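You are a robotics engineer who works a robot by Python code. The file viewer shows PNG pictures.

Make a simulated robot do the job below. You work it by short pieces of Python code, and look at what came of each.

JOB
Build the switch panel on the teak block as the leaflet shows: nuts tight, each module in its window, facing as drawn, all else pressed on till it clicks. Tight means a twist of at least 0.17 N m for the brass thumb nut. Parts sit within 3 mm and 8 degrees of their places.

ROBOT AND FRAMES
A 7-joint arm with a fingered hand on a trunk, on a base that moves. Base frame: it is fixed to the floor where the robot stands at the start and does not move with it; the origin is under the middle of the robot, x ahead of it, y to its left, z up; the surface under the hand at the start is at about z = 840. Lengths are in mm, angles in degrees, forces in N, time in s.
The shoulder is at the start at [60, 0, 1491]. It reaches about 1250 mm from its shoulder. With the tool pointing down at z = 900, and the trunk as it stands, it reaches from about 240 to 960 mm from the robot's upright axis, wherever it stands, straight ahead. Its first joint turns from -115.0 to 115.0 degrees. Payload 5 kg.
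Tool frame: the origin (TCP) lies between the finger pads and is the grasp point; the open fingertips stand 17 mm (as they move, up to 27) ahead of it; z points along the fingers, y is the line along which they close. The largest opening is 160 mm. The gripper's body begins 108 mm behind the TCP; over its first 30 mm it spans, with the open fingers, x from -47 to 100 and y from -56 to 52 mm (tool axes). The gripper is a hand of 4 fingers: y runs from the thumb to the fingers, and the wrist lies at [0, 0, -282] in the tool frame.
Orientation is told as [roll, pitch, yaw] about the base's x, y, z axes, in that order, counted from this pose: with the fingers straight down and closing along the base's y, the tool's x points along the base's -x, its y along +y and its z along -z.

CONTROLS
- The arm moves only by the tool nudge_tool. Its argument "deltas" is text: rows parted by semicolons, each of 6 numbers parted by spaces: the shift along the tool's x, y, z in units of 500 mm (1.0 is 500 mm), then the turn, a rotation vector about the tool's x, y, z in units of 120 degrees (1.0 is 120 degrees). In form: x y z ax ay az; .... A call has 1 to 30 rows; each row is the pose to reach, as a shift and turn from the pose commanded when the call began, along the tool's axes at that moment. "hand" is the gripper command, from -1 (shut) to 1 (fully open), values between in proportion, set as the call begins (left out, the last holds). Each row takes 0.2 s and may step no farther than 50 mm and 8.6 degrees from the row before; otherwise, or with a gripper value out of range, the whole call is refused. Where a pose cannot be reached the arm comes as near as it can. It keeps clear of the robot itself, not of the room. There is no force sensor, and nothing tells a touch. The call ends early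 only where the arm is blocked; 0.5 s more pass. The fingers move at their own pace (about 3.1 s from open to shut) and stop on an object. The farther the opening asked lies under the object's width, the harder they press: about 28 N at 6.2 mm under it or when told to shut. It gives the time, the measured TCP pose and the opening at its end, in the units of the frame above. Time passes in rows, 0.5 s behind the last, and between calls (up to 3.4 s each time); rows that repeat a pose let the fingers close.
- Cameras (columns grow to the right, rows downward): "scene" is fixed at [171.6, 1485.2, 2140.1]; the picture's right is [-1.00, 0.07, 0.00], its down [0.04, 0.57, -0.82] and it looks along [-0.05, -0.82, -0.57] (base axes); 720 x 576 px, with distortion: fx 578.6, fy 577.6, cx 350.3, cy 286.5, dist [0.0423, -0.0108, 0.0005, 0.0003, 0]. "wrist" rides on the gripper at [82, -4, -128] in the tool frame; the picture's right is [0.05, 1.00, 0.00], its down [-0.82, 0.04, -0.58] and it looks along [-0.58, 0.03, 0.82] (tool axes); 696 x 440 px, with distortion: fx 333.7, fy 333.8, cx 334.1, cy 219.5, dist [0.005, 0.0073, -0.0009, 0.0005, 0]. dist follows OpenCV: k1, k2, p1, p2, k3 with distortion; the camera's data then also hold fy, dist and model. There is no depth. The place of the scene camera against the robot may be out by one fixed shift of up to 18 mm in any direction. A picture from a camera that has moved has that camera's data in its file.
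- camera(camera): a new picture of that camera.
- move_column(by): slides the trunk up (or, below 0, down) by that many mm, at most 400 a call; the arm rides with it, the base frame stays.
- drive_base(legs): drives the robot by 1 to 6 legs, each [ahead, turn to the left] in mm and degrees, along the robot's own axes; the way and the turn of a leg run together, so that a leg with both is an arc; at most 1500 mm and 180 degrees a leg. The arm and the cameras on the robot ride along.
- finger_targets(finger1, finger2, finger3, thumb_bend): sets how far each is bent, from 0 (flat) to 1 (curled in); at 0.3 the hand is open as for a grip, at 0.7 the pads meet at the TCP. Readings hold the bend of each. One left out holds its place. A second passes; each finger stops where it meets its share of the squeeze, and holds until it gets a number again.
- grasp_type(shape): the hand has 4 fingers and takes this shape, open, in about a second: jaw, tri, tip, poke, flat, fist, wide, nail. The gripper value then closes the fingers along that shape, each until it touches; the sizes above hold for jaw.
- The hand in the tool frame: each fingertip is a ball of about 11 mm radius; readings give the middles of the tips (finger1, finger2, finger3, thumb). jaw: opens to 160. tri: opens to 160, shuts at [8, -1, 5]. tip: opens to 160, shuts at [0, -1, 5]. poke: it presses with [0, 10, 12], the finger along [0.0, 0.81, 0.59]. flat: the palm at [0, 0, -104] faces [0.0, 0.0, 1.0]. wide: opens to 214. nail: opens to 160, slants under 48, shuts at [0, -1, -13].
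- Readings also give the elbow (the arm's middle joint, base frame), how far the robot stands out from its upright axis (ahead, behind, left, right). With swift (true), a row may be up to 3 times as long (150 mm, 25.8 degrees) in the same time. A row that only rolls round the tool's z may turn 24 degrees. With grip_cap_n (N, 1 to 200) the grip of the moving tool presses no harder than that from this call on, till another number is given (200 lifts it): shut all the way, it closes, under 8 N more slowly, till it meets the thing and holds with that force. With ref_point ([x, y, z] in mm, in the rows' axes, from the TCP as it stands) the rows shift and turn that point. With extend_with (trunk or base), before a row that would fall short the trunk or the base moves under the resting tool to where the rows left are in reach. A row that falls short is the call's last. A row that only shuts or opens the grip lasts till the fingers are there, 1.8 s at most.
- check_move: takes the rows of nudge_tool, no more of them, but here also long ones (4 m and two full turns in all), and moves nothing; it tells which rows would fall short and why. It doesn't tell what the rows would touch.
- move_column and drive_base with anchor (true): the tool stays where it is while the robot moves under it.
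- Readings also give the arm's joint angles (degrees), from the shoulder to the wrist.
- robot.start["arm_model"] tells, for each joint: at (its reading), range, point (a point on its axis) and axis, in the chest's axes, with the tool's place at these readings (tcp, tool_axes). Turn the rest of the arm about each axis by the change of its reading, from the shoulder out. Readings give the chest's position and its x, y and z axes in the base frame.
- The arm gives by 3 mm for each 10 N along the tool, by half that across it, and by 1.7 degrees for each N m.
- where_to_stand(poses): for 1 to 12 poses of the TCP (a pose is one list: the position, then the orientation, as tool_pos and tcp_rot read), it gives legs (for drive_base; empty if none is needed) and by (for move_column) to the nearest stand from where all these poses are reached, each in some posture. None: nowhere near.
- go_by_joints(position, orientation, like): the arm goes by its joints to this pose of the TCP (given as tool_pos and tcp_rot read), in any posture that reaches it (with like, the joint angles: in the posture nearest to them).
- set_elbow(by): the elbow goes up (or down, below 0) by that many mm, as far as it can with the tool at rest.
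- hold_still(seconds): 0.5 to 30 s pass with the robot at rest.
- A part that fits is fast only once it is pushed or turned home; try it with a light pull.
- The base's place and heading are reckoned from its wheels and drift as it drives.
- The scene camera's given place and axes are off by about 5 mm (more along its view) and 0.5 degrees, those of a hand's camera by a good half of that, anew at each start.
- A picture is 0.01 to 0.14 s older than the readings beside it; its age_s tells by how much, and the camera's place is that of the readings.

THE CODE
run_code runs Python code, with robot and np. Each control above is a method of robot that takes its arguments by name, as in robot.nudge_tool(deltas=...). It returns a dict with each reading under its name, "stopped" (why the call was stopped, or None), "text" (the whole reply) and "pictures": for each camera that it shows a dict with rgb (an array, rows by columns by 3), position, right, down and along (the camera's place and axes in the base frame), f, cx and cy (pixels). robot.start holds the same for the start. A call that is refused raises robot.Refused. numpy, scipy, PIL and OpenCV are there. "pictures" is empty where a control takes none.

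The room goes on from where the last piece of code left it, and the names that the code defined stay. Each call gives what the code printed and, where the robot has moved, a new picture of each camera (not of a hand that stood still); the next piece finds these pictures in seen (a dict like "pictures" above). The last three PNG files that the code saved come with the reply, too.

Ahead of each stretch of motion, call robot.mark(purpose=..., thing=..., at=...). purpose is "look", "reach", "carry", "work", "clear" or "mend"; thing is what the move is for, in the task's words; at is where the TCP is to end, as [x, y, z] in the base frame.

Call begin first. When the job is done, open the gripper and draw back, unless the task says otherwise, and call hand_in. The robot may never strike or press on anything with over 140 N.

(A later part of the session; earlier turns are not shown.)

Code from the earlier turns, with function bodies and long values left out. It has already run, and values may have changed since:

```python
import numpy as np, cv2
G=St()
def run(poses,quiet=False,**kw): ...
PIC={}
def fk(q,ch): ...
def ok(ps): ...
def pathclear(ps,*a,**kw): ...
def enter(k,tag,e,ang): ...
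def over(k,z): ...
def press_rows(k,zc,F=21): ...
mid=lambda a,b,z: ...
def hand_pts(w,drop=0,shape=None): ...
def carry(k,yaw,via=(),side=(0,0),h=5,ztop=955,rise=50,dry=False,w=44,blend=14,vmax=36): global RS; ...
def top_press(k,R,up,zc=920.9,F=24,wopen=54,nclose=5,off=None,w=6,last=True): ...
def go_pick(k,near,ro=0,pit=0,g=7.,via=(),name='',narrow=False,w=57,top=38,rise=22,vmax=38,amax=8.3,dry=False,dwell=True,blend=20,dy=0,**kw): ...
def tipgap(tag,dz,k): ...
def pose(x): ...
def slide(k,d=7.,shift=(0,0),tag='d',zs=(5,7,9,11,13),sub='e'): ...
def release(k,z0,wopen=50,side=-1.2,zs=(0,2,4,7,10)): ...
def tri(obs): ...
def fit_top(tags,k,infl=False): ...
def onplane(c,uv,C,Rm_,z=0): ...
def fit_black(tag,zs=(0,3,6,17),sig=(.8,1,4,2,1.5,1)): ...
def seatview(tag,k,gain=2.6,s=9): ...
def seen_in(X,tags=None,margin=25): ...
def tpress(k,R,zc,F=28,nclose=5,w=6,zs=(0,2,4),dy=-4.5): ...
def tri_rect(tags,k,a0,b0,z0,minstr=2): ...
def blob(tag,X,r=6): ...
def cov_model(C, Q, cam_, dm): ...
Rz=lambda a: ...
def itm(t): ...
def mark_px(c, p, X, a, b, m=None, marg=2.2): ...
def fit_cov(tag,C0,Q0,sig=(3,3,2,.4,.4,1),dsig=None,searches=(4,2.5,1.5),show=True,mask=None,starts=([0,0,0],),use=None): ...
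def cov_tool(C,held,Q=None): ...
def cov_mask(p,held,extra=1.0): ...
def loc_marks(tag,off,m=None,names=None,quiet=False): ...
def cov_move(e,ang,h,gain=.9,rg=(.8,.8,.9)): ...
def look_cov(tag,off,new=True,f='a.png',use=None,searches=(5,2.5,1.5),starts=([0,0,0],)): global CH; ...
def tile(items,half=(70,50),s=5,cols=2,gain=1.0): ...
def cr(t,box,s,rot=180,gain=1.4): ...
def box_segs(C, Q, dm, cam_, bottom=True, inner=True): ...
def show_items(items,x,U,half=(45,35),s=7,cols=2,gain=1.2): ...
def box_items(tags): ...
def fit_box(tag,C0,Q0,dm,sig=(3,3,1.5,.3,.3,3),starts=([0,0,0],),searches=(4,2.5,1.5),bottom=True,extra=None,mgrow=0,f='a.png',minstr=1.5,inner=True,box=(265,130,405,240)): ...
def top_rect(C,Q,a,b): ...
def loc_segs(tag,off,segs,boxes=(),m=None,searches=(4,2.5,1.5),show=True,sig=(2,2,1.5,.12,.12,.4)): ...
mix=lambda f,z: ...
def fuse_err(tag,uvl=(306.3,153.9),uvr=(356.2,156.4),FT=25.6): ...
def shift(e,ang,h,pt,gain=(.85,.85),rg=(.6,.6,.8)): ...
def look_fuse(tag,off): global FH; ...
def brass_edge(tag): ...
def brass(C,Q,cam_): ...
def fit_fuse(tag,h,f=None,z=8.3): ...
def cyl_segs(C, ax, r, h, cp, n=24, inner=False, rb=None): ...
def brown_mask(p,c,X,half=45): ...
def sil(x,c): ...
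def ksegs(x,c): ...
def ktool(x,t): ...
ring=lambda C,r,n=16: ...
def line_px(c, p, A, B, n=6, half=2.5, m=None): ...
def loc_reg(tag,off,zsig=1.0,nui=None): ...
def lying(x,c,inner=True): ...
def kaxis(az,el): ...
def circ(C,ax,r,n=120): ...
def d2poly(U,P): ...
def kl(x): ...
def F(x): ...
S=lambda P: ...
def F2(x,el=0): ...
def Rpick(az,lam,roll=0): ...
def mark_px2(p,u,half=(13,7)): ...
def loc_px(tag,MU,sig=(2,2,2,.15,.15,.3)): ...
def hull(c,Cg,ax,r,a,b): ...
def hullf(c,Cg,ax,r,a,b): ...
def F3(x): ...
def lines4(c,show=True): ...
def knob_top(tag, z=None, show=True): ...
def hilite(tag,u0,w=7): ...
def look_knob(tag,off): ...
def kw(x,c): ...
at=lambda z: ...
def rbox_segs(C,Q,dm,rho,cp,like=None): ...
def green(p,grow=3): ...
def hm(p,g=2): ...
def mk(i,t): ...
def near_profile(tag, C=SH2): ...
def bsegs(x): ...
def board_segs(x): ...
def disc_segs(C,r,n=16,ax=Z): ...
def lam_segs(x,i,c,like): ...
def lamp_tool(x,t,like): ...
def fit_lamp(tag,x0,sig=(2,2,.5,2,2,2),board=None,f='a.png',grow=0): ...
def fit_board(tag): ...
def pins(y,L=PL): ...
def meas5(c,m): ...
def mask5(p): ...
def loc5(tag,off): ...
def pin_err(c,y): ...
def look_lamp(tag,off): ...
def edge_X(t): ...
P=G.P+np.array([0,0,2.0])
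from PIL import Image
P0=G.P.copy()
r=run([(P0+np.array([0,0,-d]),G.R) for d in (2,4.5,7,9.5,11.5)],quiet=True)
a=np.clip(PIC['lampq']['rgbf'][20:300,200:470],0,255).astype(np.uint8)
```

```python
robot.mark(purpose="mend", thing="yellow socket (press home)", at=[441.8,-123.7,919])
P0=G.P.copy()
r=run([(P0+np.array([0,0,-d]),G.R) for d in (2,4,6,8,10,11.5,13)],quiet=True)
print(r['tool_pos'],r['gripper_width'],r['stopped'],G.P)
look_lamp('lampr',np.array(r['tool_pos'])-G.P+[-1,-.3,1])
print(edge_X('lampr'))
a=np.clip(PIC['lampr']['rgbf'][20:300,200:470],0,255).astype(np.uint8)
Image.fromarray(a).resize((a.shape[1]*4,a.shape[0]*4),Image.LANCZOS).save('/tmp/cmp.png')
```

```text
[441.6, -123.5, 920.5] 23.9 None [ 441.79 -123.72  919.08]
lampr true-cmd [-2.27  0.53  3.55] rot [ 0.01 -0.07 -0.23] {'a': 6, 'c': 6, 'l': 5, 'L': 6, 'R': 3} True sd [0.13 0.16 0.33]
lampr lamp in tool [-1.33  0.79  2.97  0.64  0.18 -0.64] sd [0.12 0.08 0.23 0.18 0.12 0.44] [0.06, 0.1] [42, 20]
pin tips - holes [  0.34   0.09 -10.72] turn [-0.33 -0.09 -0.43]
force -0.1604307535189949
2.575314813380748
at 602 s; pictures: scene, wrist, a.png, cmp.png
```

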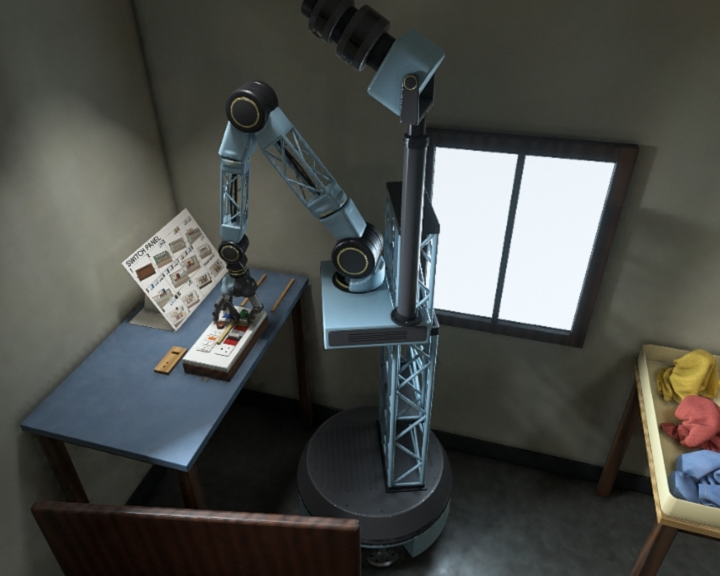

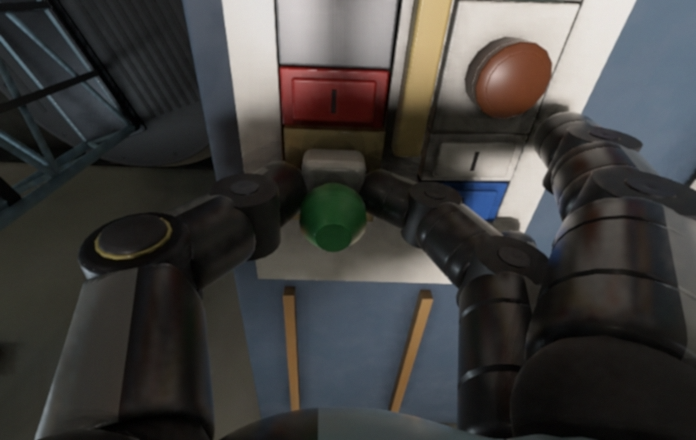

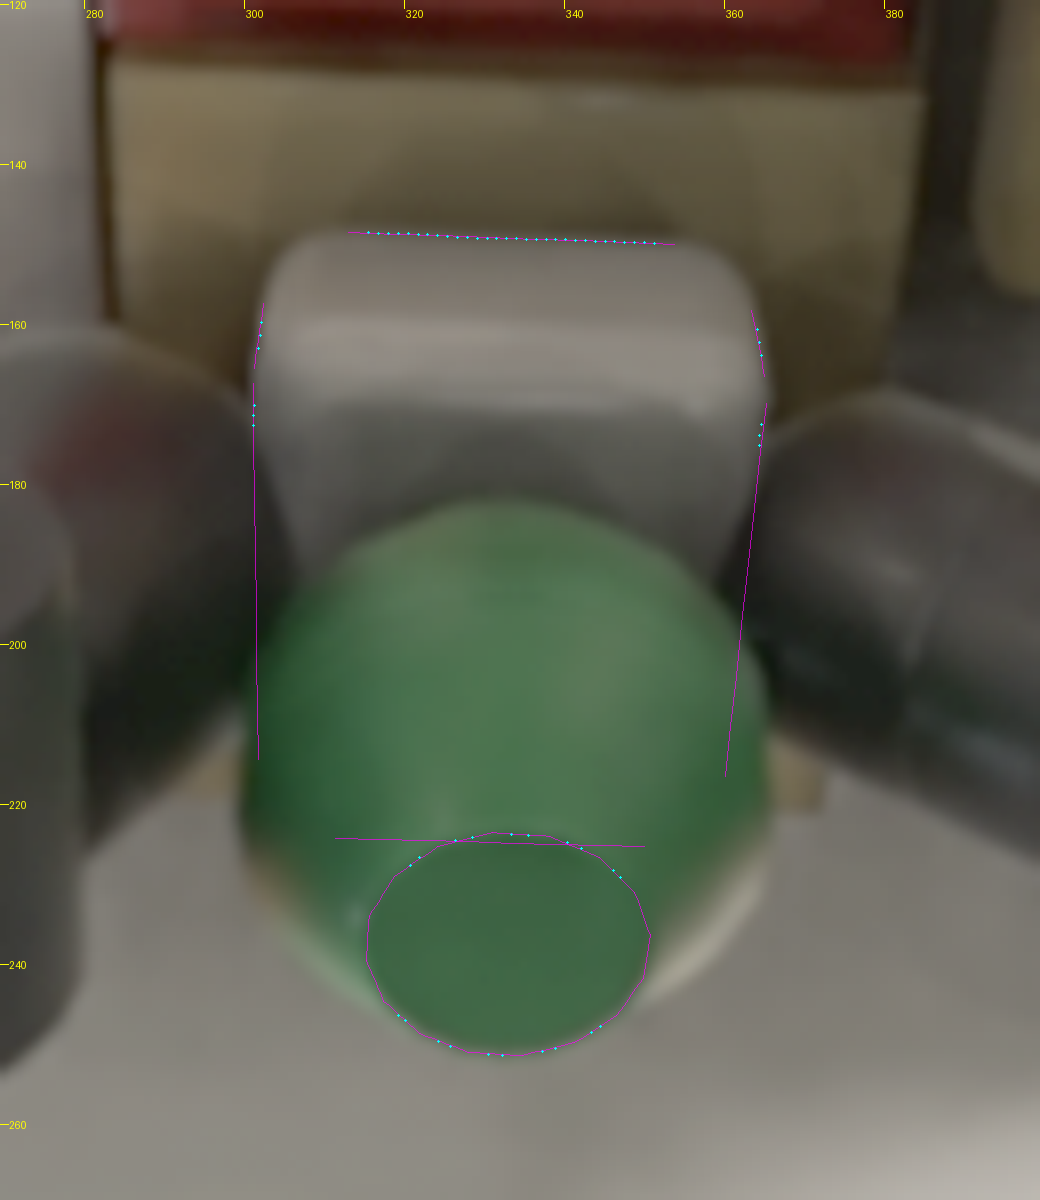

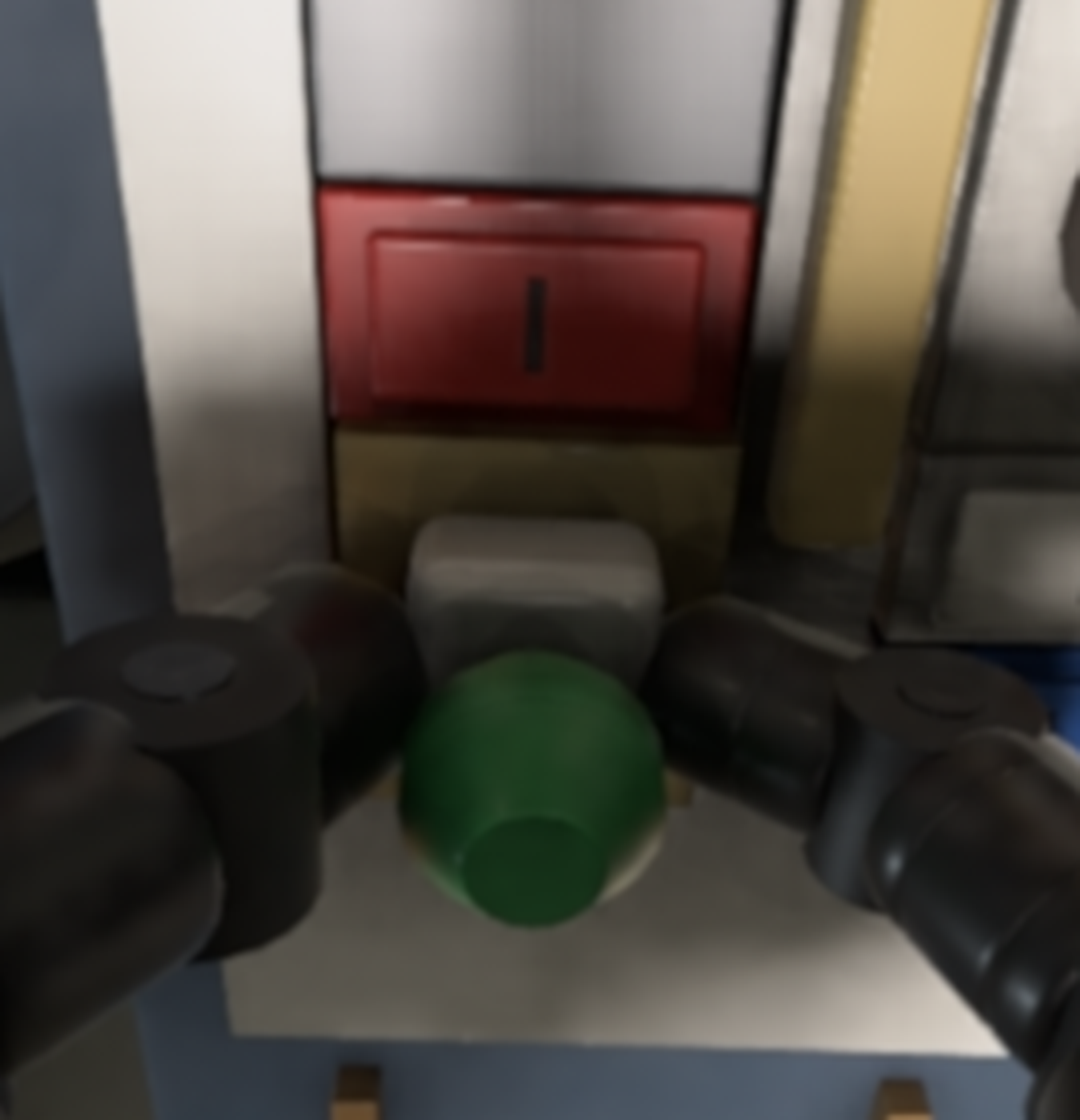

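```python
robot.mark(purpose="work", thing="yellow socket and lamp (press home)", at=[441.8,-123.7,917])
P0=G.P.copy()
r=run([(P0+np.array([0,0,-d]),G.R) for d in (1.2,2.5,4,6,8.5,11,12.7)],quiet=True)
print(r['tool_pos'],r['gripper_width'],r['stopped'],G.P)
look_lamp('lamps',np.array(r['tool_pos'])-G.P+[-1,-.3,1])
print(edge_X('lamps'))
a=np.clip(PIC['lamps']['rgbf'][20:300,200:470],0,255).astype(np.uint8)
Image.fromarray(a).resize((a.shape[1]*4,a.shape[0]*4),Image.LANCZOS).save('/tmp/cmp.png')
```

```text
[440.7, -122.3, 917.4] 24.5 None [ 441.79 -123.72  906.38]
lamps true-cmd [-2.72  0.57 12.07] rot [ 0.01 -0.03 -0.06] {'a': 6, 'c': 6, 'l': 5, 'L': 6, 'R': 3} True sd [0.13 0.16 0.33]
lamps lamp in tool [-1.56  0.81  1.86  0.08  0.53 -0.56] sd [0.12 0.08 0.22 0.21 0.12 0.44] [0.06, 0.14] [41, 19]
pin tips - holes [  0.57   0.01 -13.78] turn [ 0.29  0.12 -0.41]
force 28.23894756023424
0.2762636069234057
at 603 s; pictures: scene, wrist, a.png, cmp.png
```

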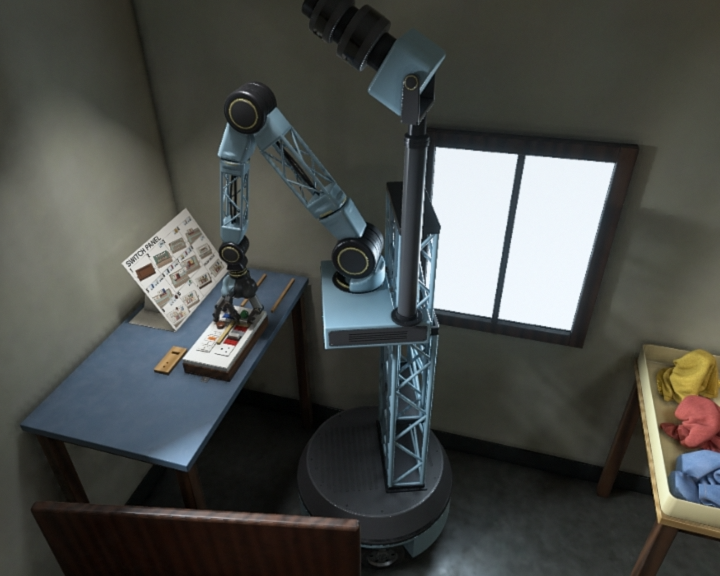

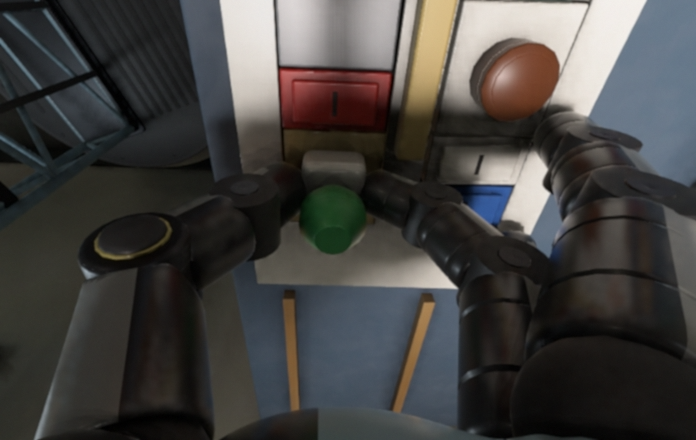

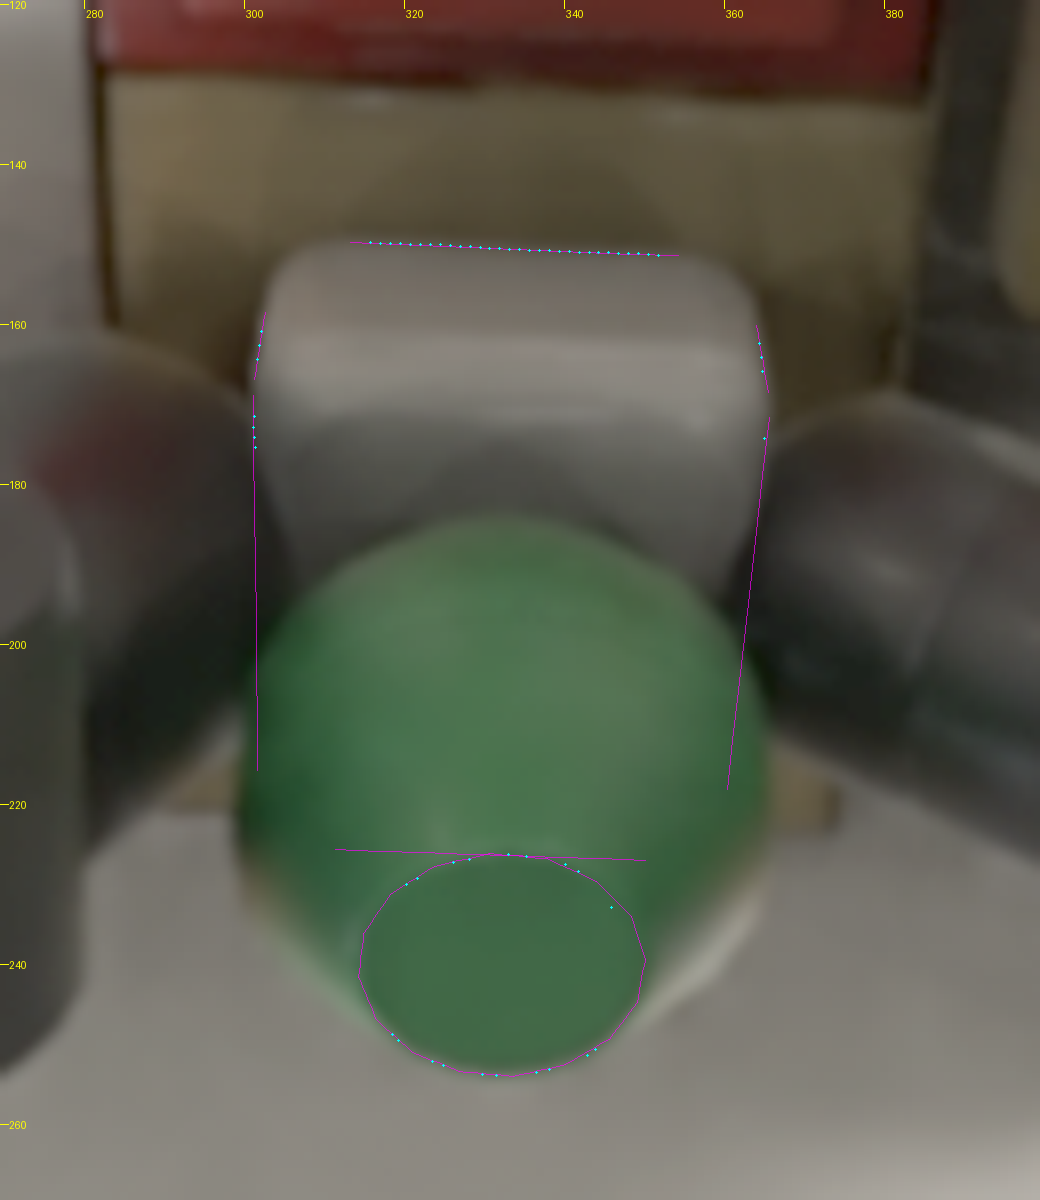

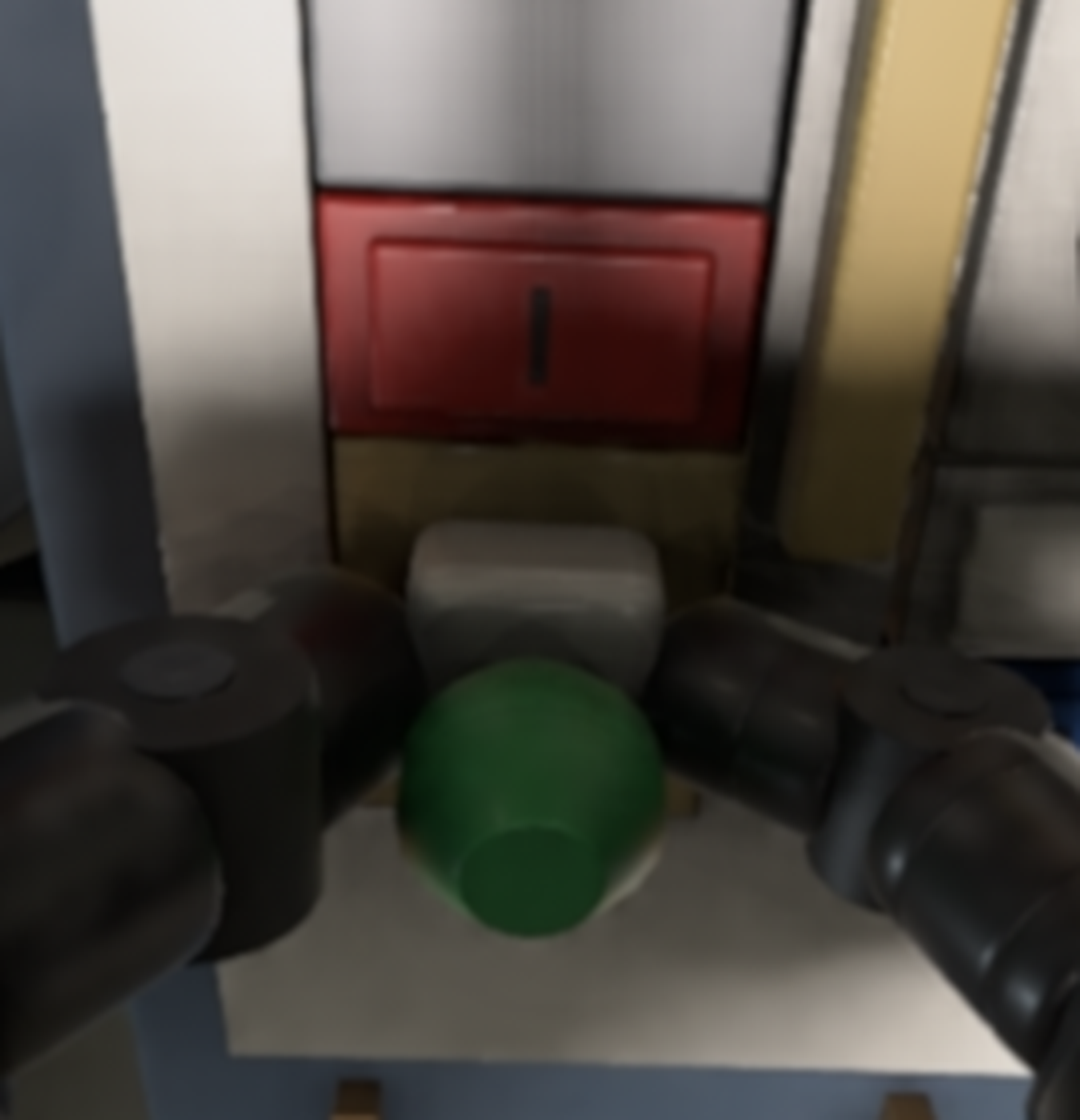

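```python
robot.mark(purpose="work", thing="yellow socket and lamp (light pull check)", at=[441.8,-123.7,918])
P0=G.P.copy()
r=run([(P0+np.array([0,0,d]),G.R) for d in (4,7.5,9.6)],quiet=True)
print(r['tool_pos'],r['gripper_width'],r['stopped'],G.P)
look_lamp('lampt',np.array(r['tool_pos'])-G.P+[-1,-.3,1])
print(edge_X('lampt'))
a=np.clip(PIC['lampt']['rgbf'][20:300,200:470],0,255).astype(np.uint8)
Image.fromarray(a).resize((a.shape[1]*4,a.shape[0]*4),Image.LANCZOS).save('/tmp/cmp.png')
```

```text
[441.4, -123.0, 919.2] 24.6 None [ 441.79 -123.72  915.98]
lampt true-cmd [-2.63  0.67  3.83] rot [ 0.01 -0.03 -0.12] {'a': 6, 'c': 6, 'l': 5, 'L': 6, 'R': 3} True sd [0.12 0.16 0.33]
lampt lamp in tool [-1.49  0.83  2.77  0.23  0.43 -0.74] sd [0.11 0.08 0.22 0.18 0.11 0.43] [0.06, 0.15] [44, 20]
pin tips - holes [  0.44  -0.07 -13.33] turn [ 0.01  0.03 -0.26]
force 0.7726596653909986
0.230717249653606
at 604 s; pictures: scene, wrist, a.png, cmp.png
```

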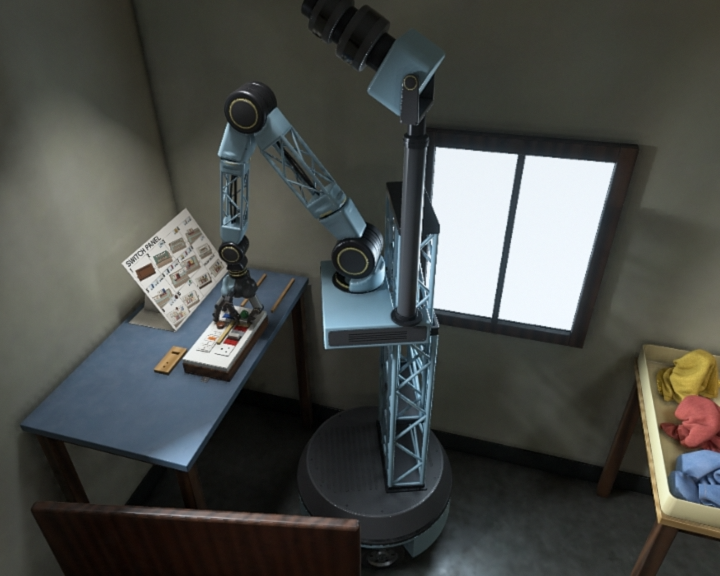

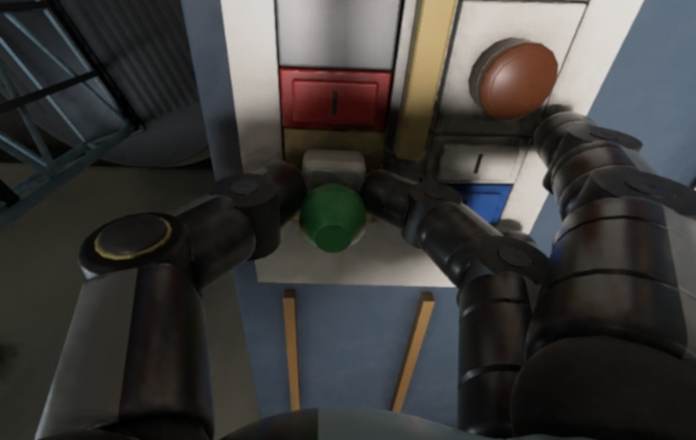

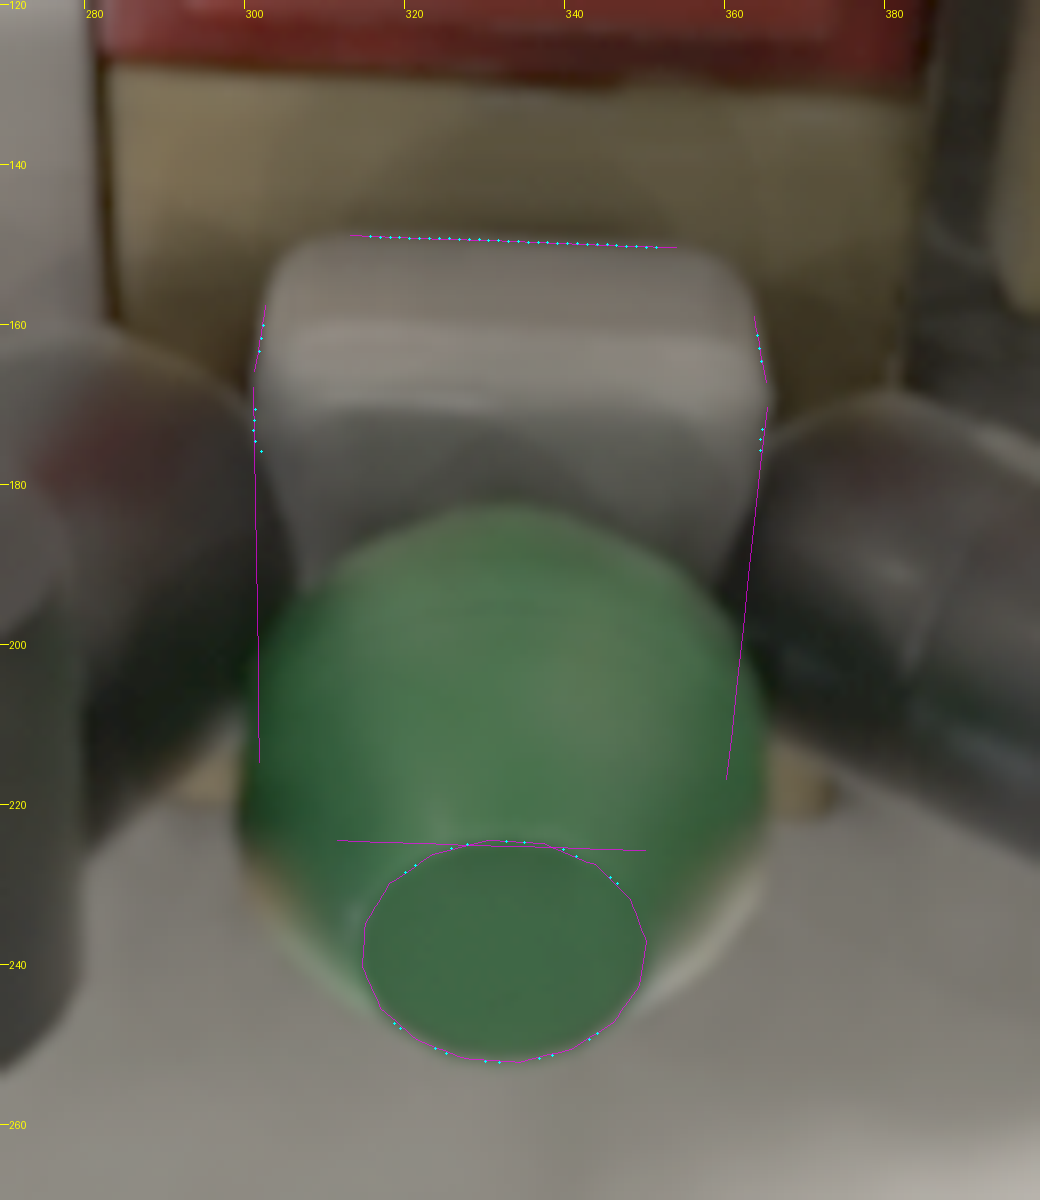

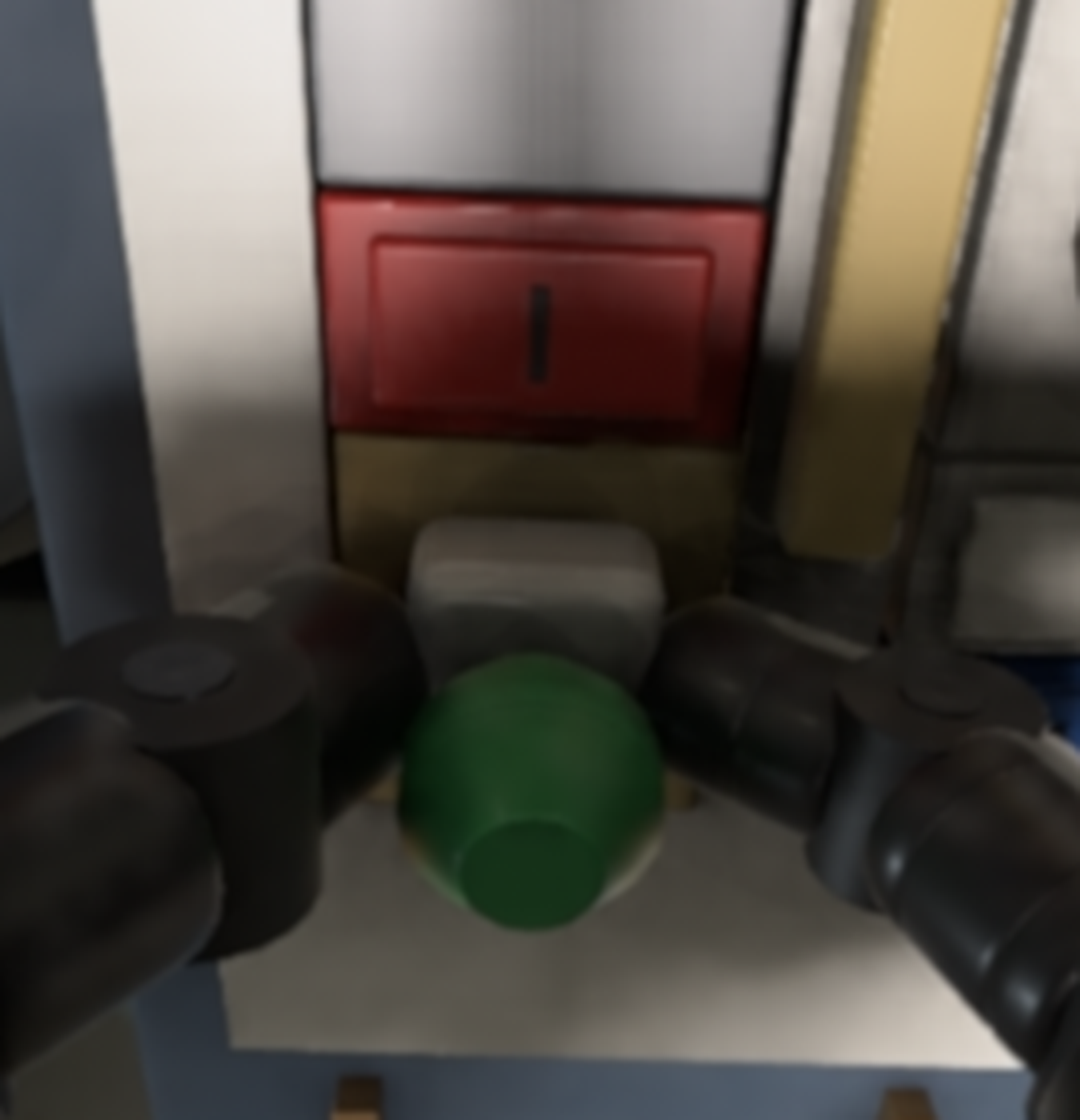

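```python
P0=G.P.copy()
r=run([(P0+np.array([0,0,d]),G.R) for d in (1.0,1.9)],quiet=True)
print(r['tool_pos'],r['gripper_width'],r['stopped'],G.P)
look_lamp('lampu',np.array(r['tool_pos'])-G.P+[-1,-.3,1])
print(edge_X('lampu'))
a=np.hstack([np.clip(PIC[t]['rgbf'][50:300,230:450],0,255).astype(np.uint8) for t in ['lampt','lampu']])
Image.fromarray(a).resize((a.shape[1]*3,a.shape[0]*3),Image.LANCZOS).save('/tmp/cmp.png')
```

```text
[440.8, -122.1, 919.6] 23.9 None [ 441.79 -123.72  917.88]
lampu true-cmd [-2.48  0.48  2.63] rot [ 0.   -0.03 -0.1 ] {'a': 6, 'c': 6, 'l': 5, 'L': 6, 'R': 3} True sd [0.12 0.16 0.33]
lampu lamp in tool [-1.24  0.65  2.99  0.36  0.37 -0.44] sd [0.12 0.08 0.22 0.2  0.12 0.43] [0.05, 0.09] [44, 20]
pin tips - holes [  0.33  -0.11 -12.86] turn [-0.12 -0.02 -0.53]
force -3.2348982198439753
0.36845042283521
at 605 s; pictures: scene, wrist, a.png, cmp.png
```

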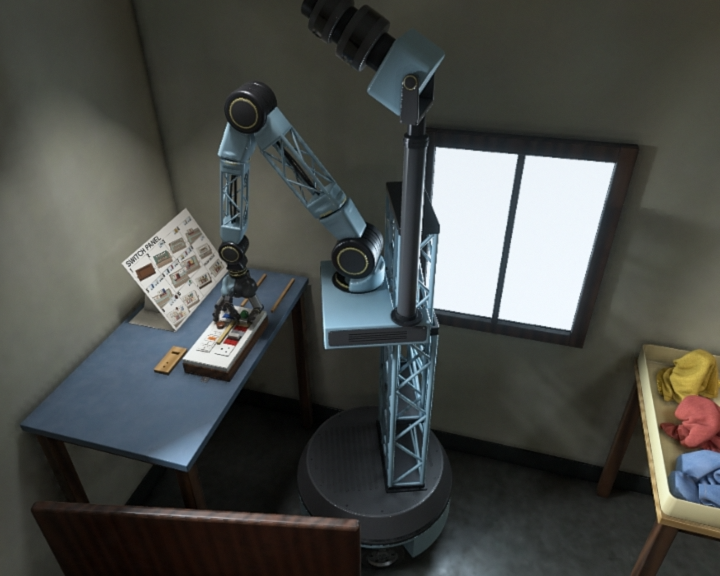

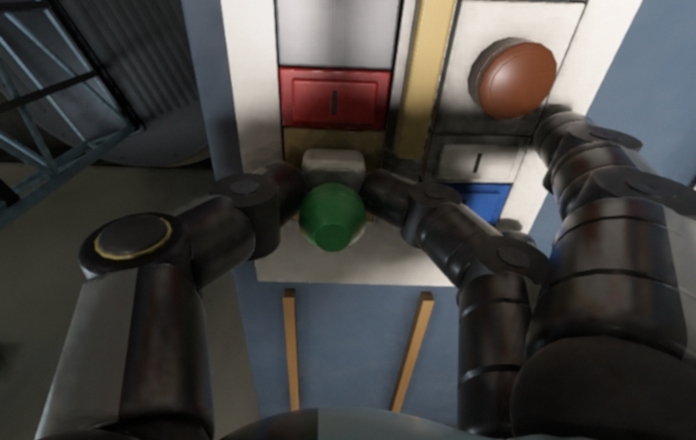

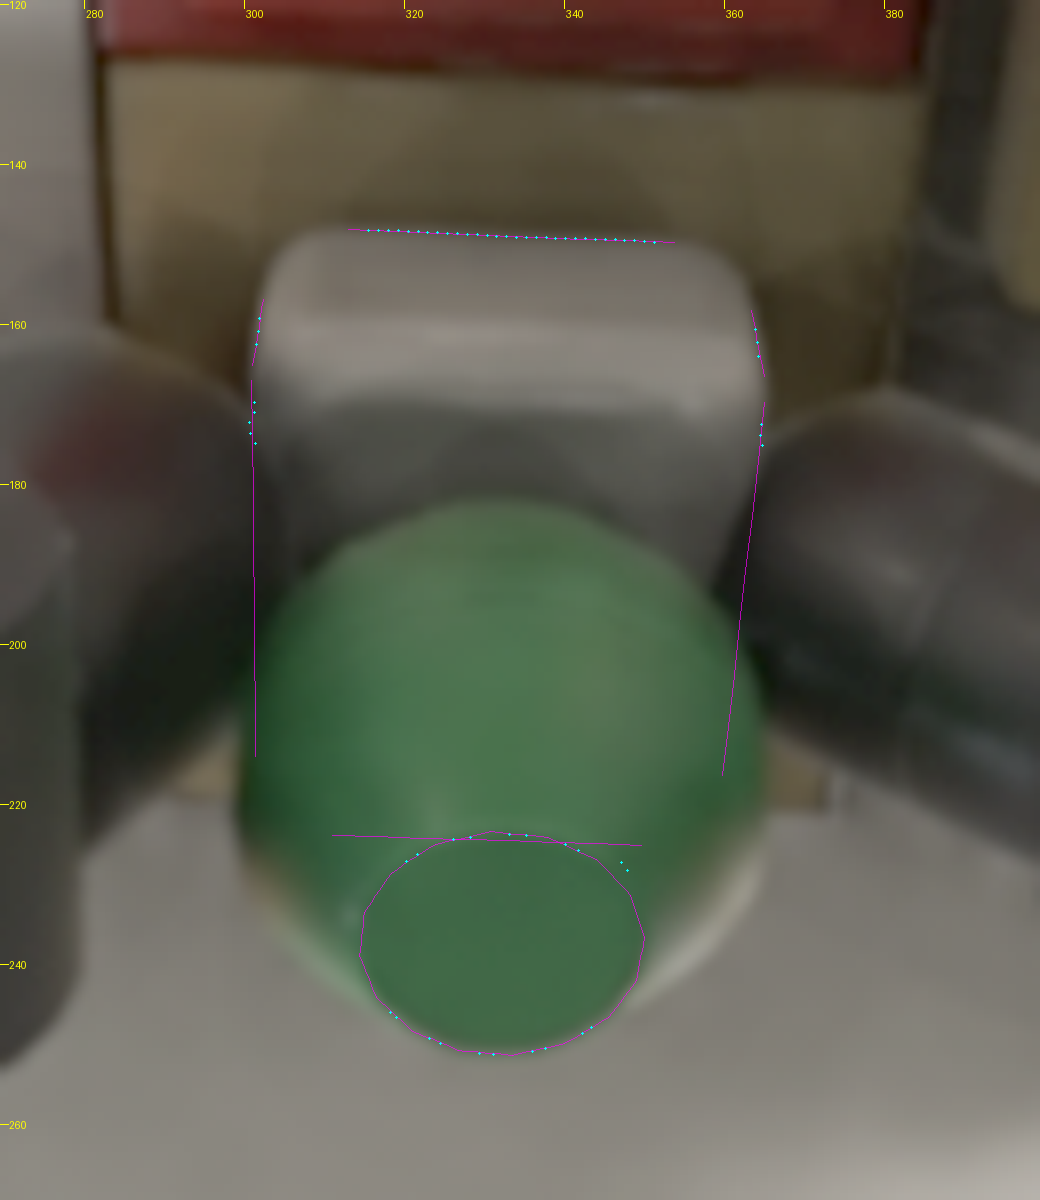

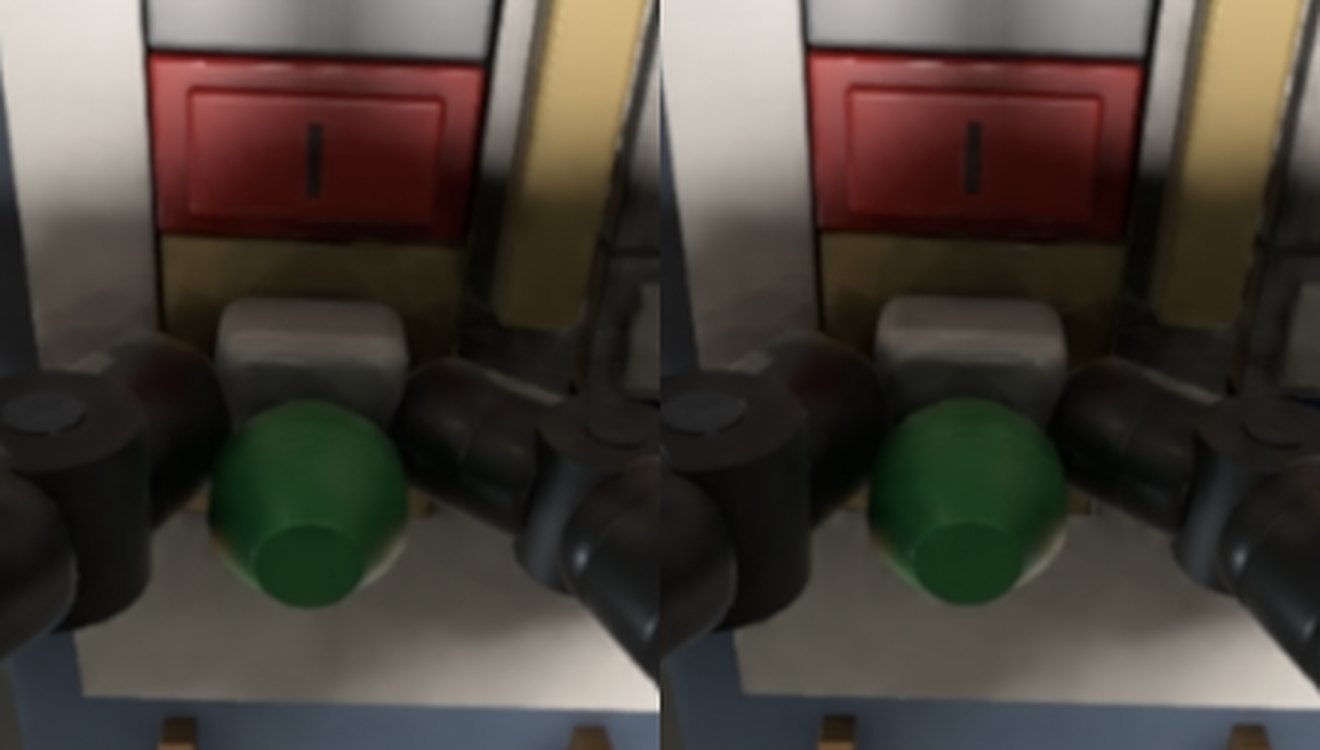

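```python
P0=G.P.copy()
r=run([(P0+np.array([0,0,d]),G.R) for d in (1.2,)],quiet=True)
print(r['tool_pos'],r['gripper_width'],r['stopped'],G.P)
look_lamp('lampv',np.array(r['tool_pos'])-G.P+[-1,-.3,1])
print(edge_X('lampv'))
a=np.hstack([np.clip(PIC[t]['rgbf'][50:300,230:450],0,255).astype(np.uint8) for t in ['lampu','lampv']])
Image.fromarray(a).resize((a.shape[1]*3,a.shape[0]*3),Image.LANCZOS).save('/tmp/cmp.png')
```

```text
[440.8, -122.1, 919.6] 23.9 None [ 441.79 -123.72  919.08]
lampv true-cmd [-2.46  0.46  1.43] rot [ 0.01 -0.03 -0.08] {'a': 6, 'c': 6, 'l': 5, 'L': 6, 'R': 3} True sd [0.12 0.16 0.33]
lampv lamp in tool [-1.25  0.66  3.03  0.29  0.4  -0.57] sd [0.12 0.08 0.22 0.18 0.11 0.43] [0.07, 0.07] [44, 20]
pin tips - holes [  0.34  -0.04 -12.91] turn [-0.04  0.02 -0.37]
force -7.248620553726748
0.3830245637130982
at 605 s; pictures: scene, wrist, a.png, cmp.png
```

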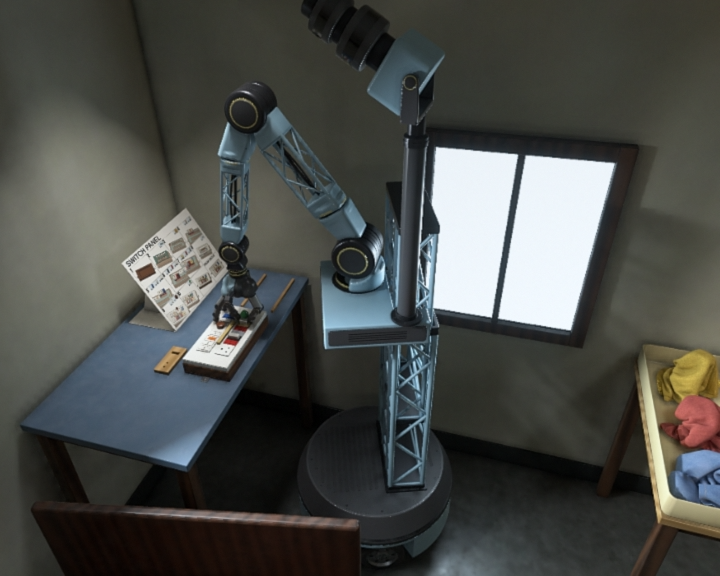

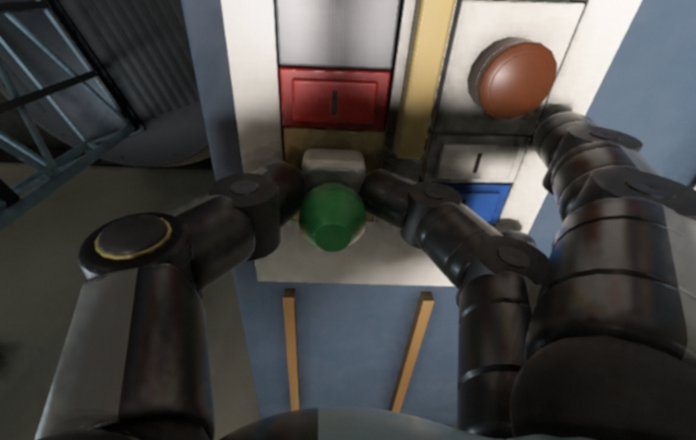

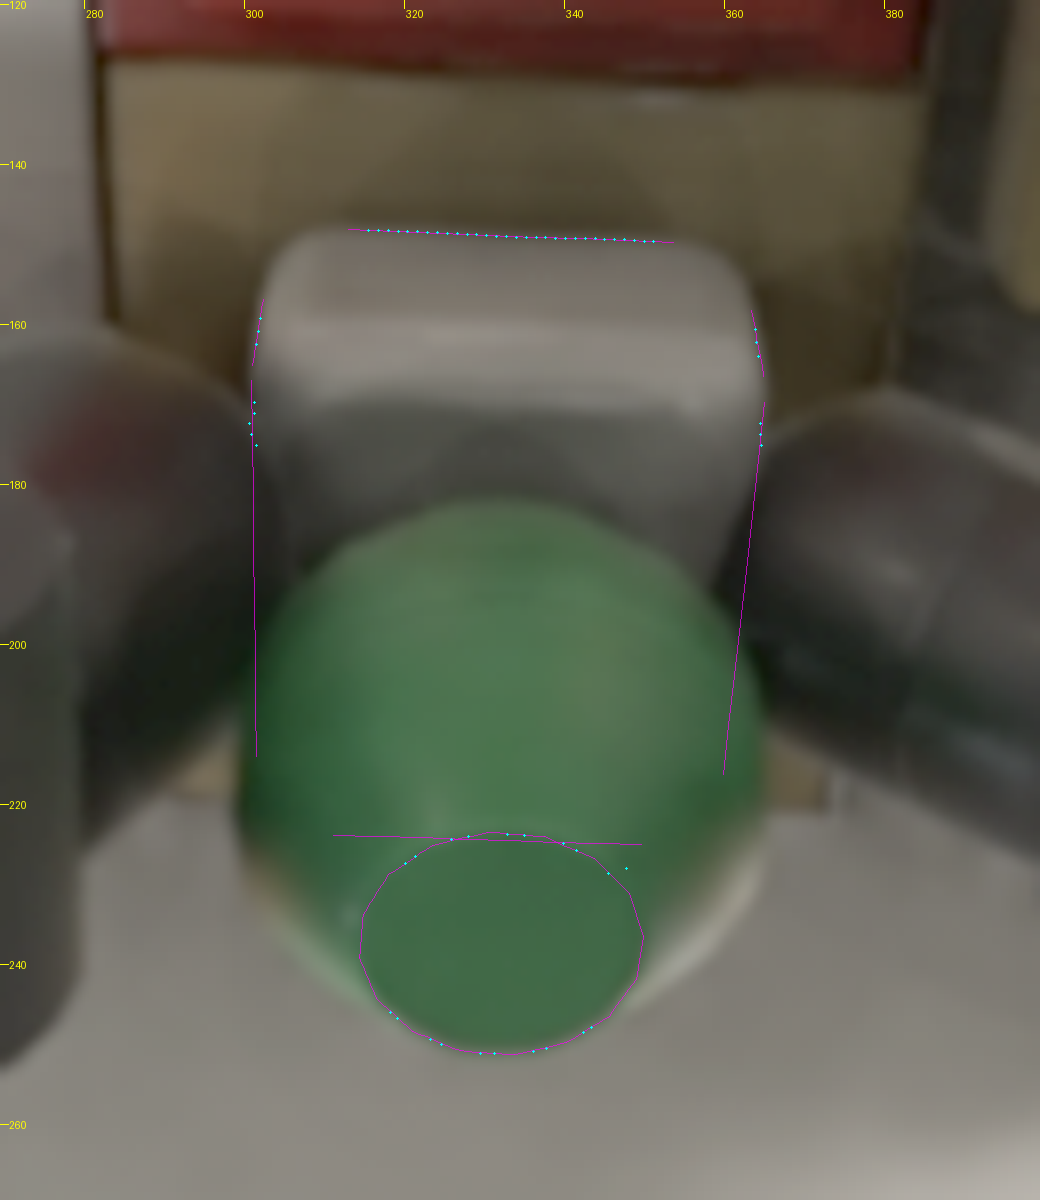

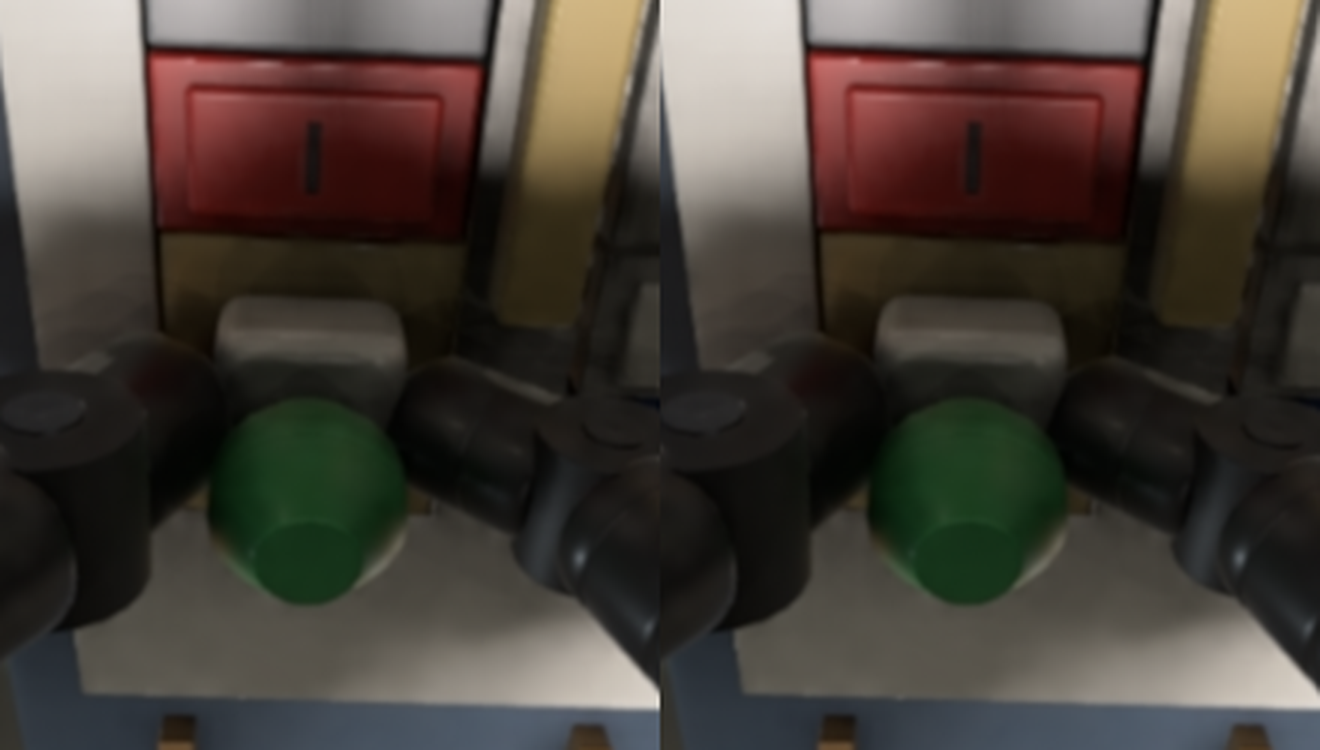

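```python
import cv2
def shift(t1,t2,box):
    x0,y0,x1,y1=box
    a=PIC[t1]['rgbf'].mean(2).astype(np.float32)[y0:y1,x0:x1]; b=PIC[t2]['rgbf'].mean(2).astype(np.float32)[y0:y1,x0:x1]
    W=np.eye(2,3,dtype=np.float32)
    cc,W=cv2.findTransformECC(a,b,W,cv2.MOTION_TRANSLATION,(3,200,1e-7),None,3)
    return np.round(W[:,2],3)
for t1,t2 in [('lamps','lampt'),('lampt','lampu'),('lampu','lampv'),('lampn','lampo')]:
    print(t1,t2,'red',shift(t1,t2,(270,55,400,118)),'knob',shift(t1,t2,(460,30,560,110)),'edge',shift(t1,t2,(262,265,400,320)),'lamp',shift(t1,t2,(308,140,358,255)),'thumb',shift(t1,t2,(215,165,295,225)))
print(len(G.log))
for i in range(1,len(G.log)):
    dP=G.log[i][0]-G.log[i-1][0]
    if 0<np.linalg.norm(dP)<2.3 and np.allclose(G.log[i][1],G.log[i-1][1],atol=2e-3):
        a,b=G.log[i-1][2],G.log[i][2]
        print(i,b['clock'],np.round(dP,2),np.round(np.array(b['tool_pos'])-a['tool_pos'],1),np.round(np.array(b['joint angles'])-a['joint angles'],1),b['gripper_width'],round(G.log[i][0][2],1))
```

```text
lamps lampt red [ 0.05 -0.44] knob [-1.5  -0.18] edge [ 0.18 -1.31] lamp [ 0.1 -1.4] thumb [ 0.19 -0.29]
lampt lampu red [-0.42 -0.74] knob [-1.06 -0.4 ] edge [-0.23 -0.81] lamp [-0.42 -1.06] thumb [-0.46 -0.2 ]
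lampu lampv red [-0.02 -0.04] knob [-0.02 -0.05] edge [-0.06  0.02] lamp [-0.02 -0.01] thumb [0.   0.01]
lampn lampo red [ 0.04 -1.11] knob [-2.63 -0.6 ] edge [ 0.1  -2.27] lamp [ 0.11 -0.05] thumb [ 0.32 -0.09]
308
52 120.7 [ 0.9  0.1 -1.1] [0.3 0.2 0.2] [ 1.9  0.2  1.2  0.1 -0.5 -0.9 -1.7] 18.6 903.6
74 186.8 [-1.16  0.59 -1.6 ] [-2.   0.6  0.1] [-0.3  0.1 -0.2  0.2 -0.1 -0.3  0.2] 130.1 894.6
103 260.9 [ 1.07 -0.53 -0.06] [ 3.  -0.9 -0.2] [ 0.3  0.1 -0.1 -0.2 -0.1  0.  -0.1] 41.5 875.1
115 280.3 [-1.46  1.21  0.89] [-1.7  0.1  0.2] [-0.2 -0.3  0.   0.3  0.1 -0.2 -0.1] 41.7 883.1
122 292.6 [ 0.73  0.49 -0.78] [ 1.2  0.1 -1.7] [ 0.   0.   0.1 -0.1  0.   0.   0.1] 41.5 881.4
136 318.8 [ 0.23 -0.8   0.19] [-1.1 -1.3 -0.3] [ 0.1  0.   0.  -0.1  0.  -0.1 -0.1] 40.4 882.4
142 326.9 [0.  0.  2.2] [0.9 0.1 2.1] [ 0.3 -0.2  0.2  0.1  0.1  0.1 -0.1] 40.5 911.7
147 332.4 [0.  0.  2.3] [ 1.2 -0.1  1.1] [ 0.3 -0.3  0.3  0.   0.2  0.4 -0.2] 41.2 910.3
199 433.9 [ 1.11  0.03 -0.71] [ 2.5  1.6 -1.2] [-0.2  0.1  0.1 -0.1  0.1  0.   0.2] 41.3 879.5
209 449.8 [-1.18  0.65 -0.73] [ 0.8  1.1 -1.3] [ 0.   0.   0.1  0.2  0.2 -0.3 -0.1] 41.3 878.9
225 475.9 [-0.33  0.98  1.42] [0.7 1.2 1.8] [-0.2 -0.2 -0.2  0.2 -0.1  0.   0.1] 41.5 880.3
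239 498.7 [0.11 0.28 1.5 ] [-0.2 -1.4  1.4] [ 0.  -0.1  0.   0.1  0.   0.1 -0.1] 5.4 856.1
249 520.0 [ 0.44 -0.81 -1.4 ] [-0.5 -0.9 -0.5] [ 0.1  0.1  0.   0.   0.  -0.2  0. ] 32.5 873.0
264 540.9 [0.41 0.57 0.  ] [0.3 0.5 0. ] [-0.1  0.   0.   0.   0.   0.   0. ] 23.5 857.5
300 596.9 [0. 0. 2.] [-0.6  0.4  2.8] [ 0.1 -0.2  0.1  0.   0.1  0.2  0. ] 23.9 918.6
306 604.6 [0.  0.  1.9] [-0.6  0.9  0.4] [ 0.2 -0.1  0.1  0.   0.   0.1 -0.1] 23.9 917.9
307 605.0 [0.  0.  1.2] [0. 0. 0.] [ 0.   0.   0.   0.   0.  -0.1  0. ] 23.9 919.1
at 605 s; pictures: none, as the robot has not moved
```

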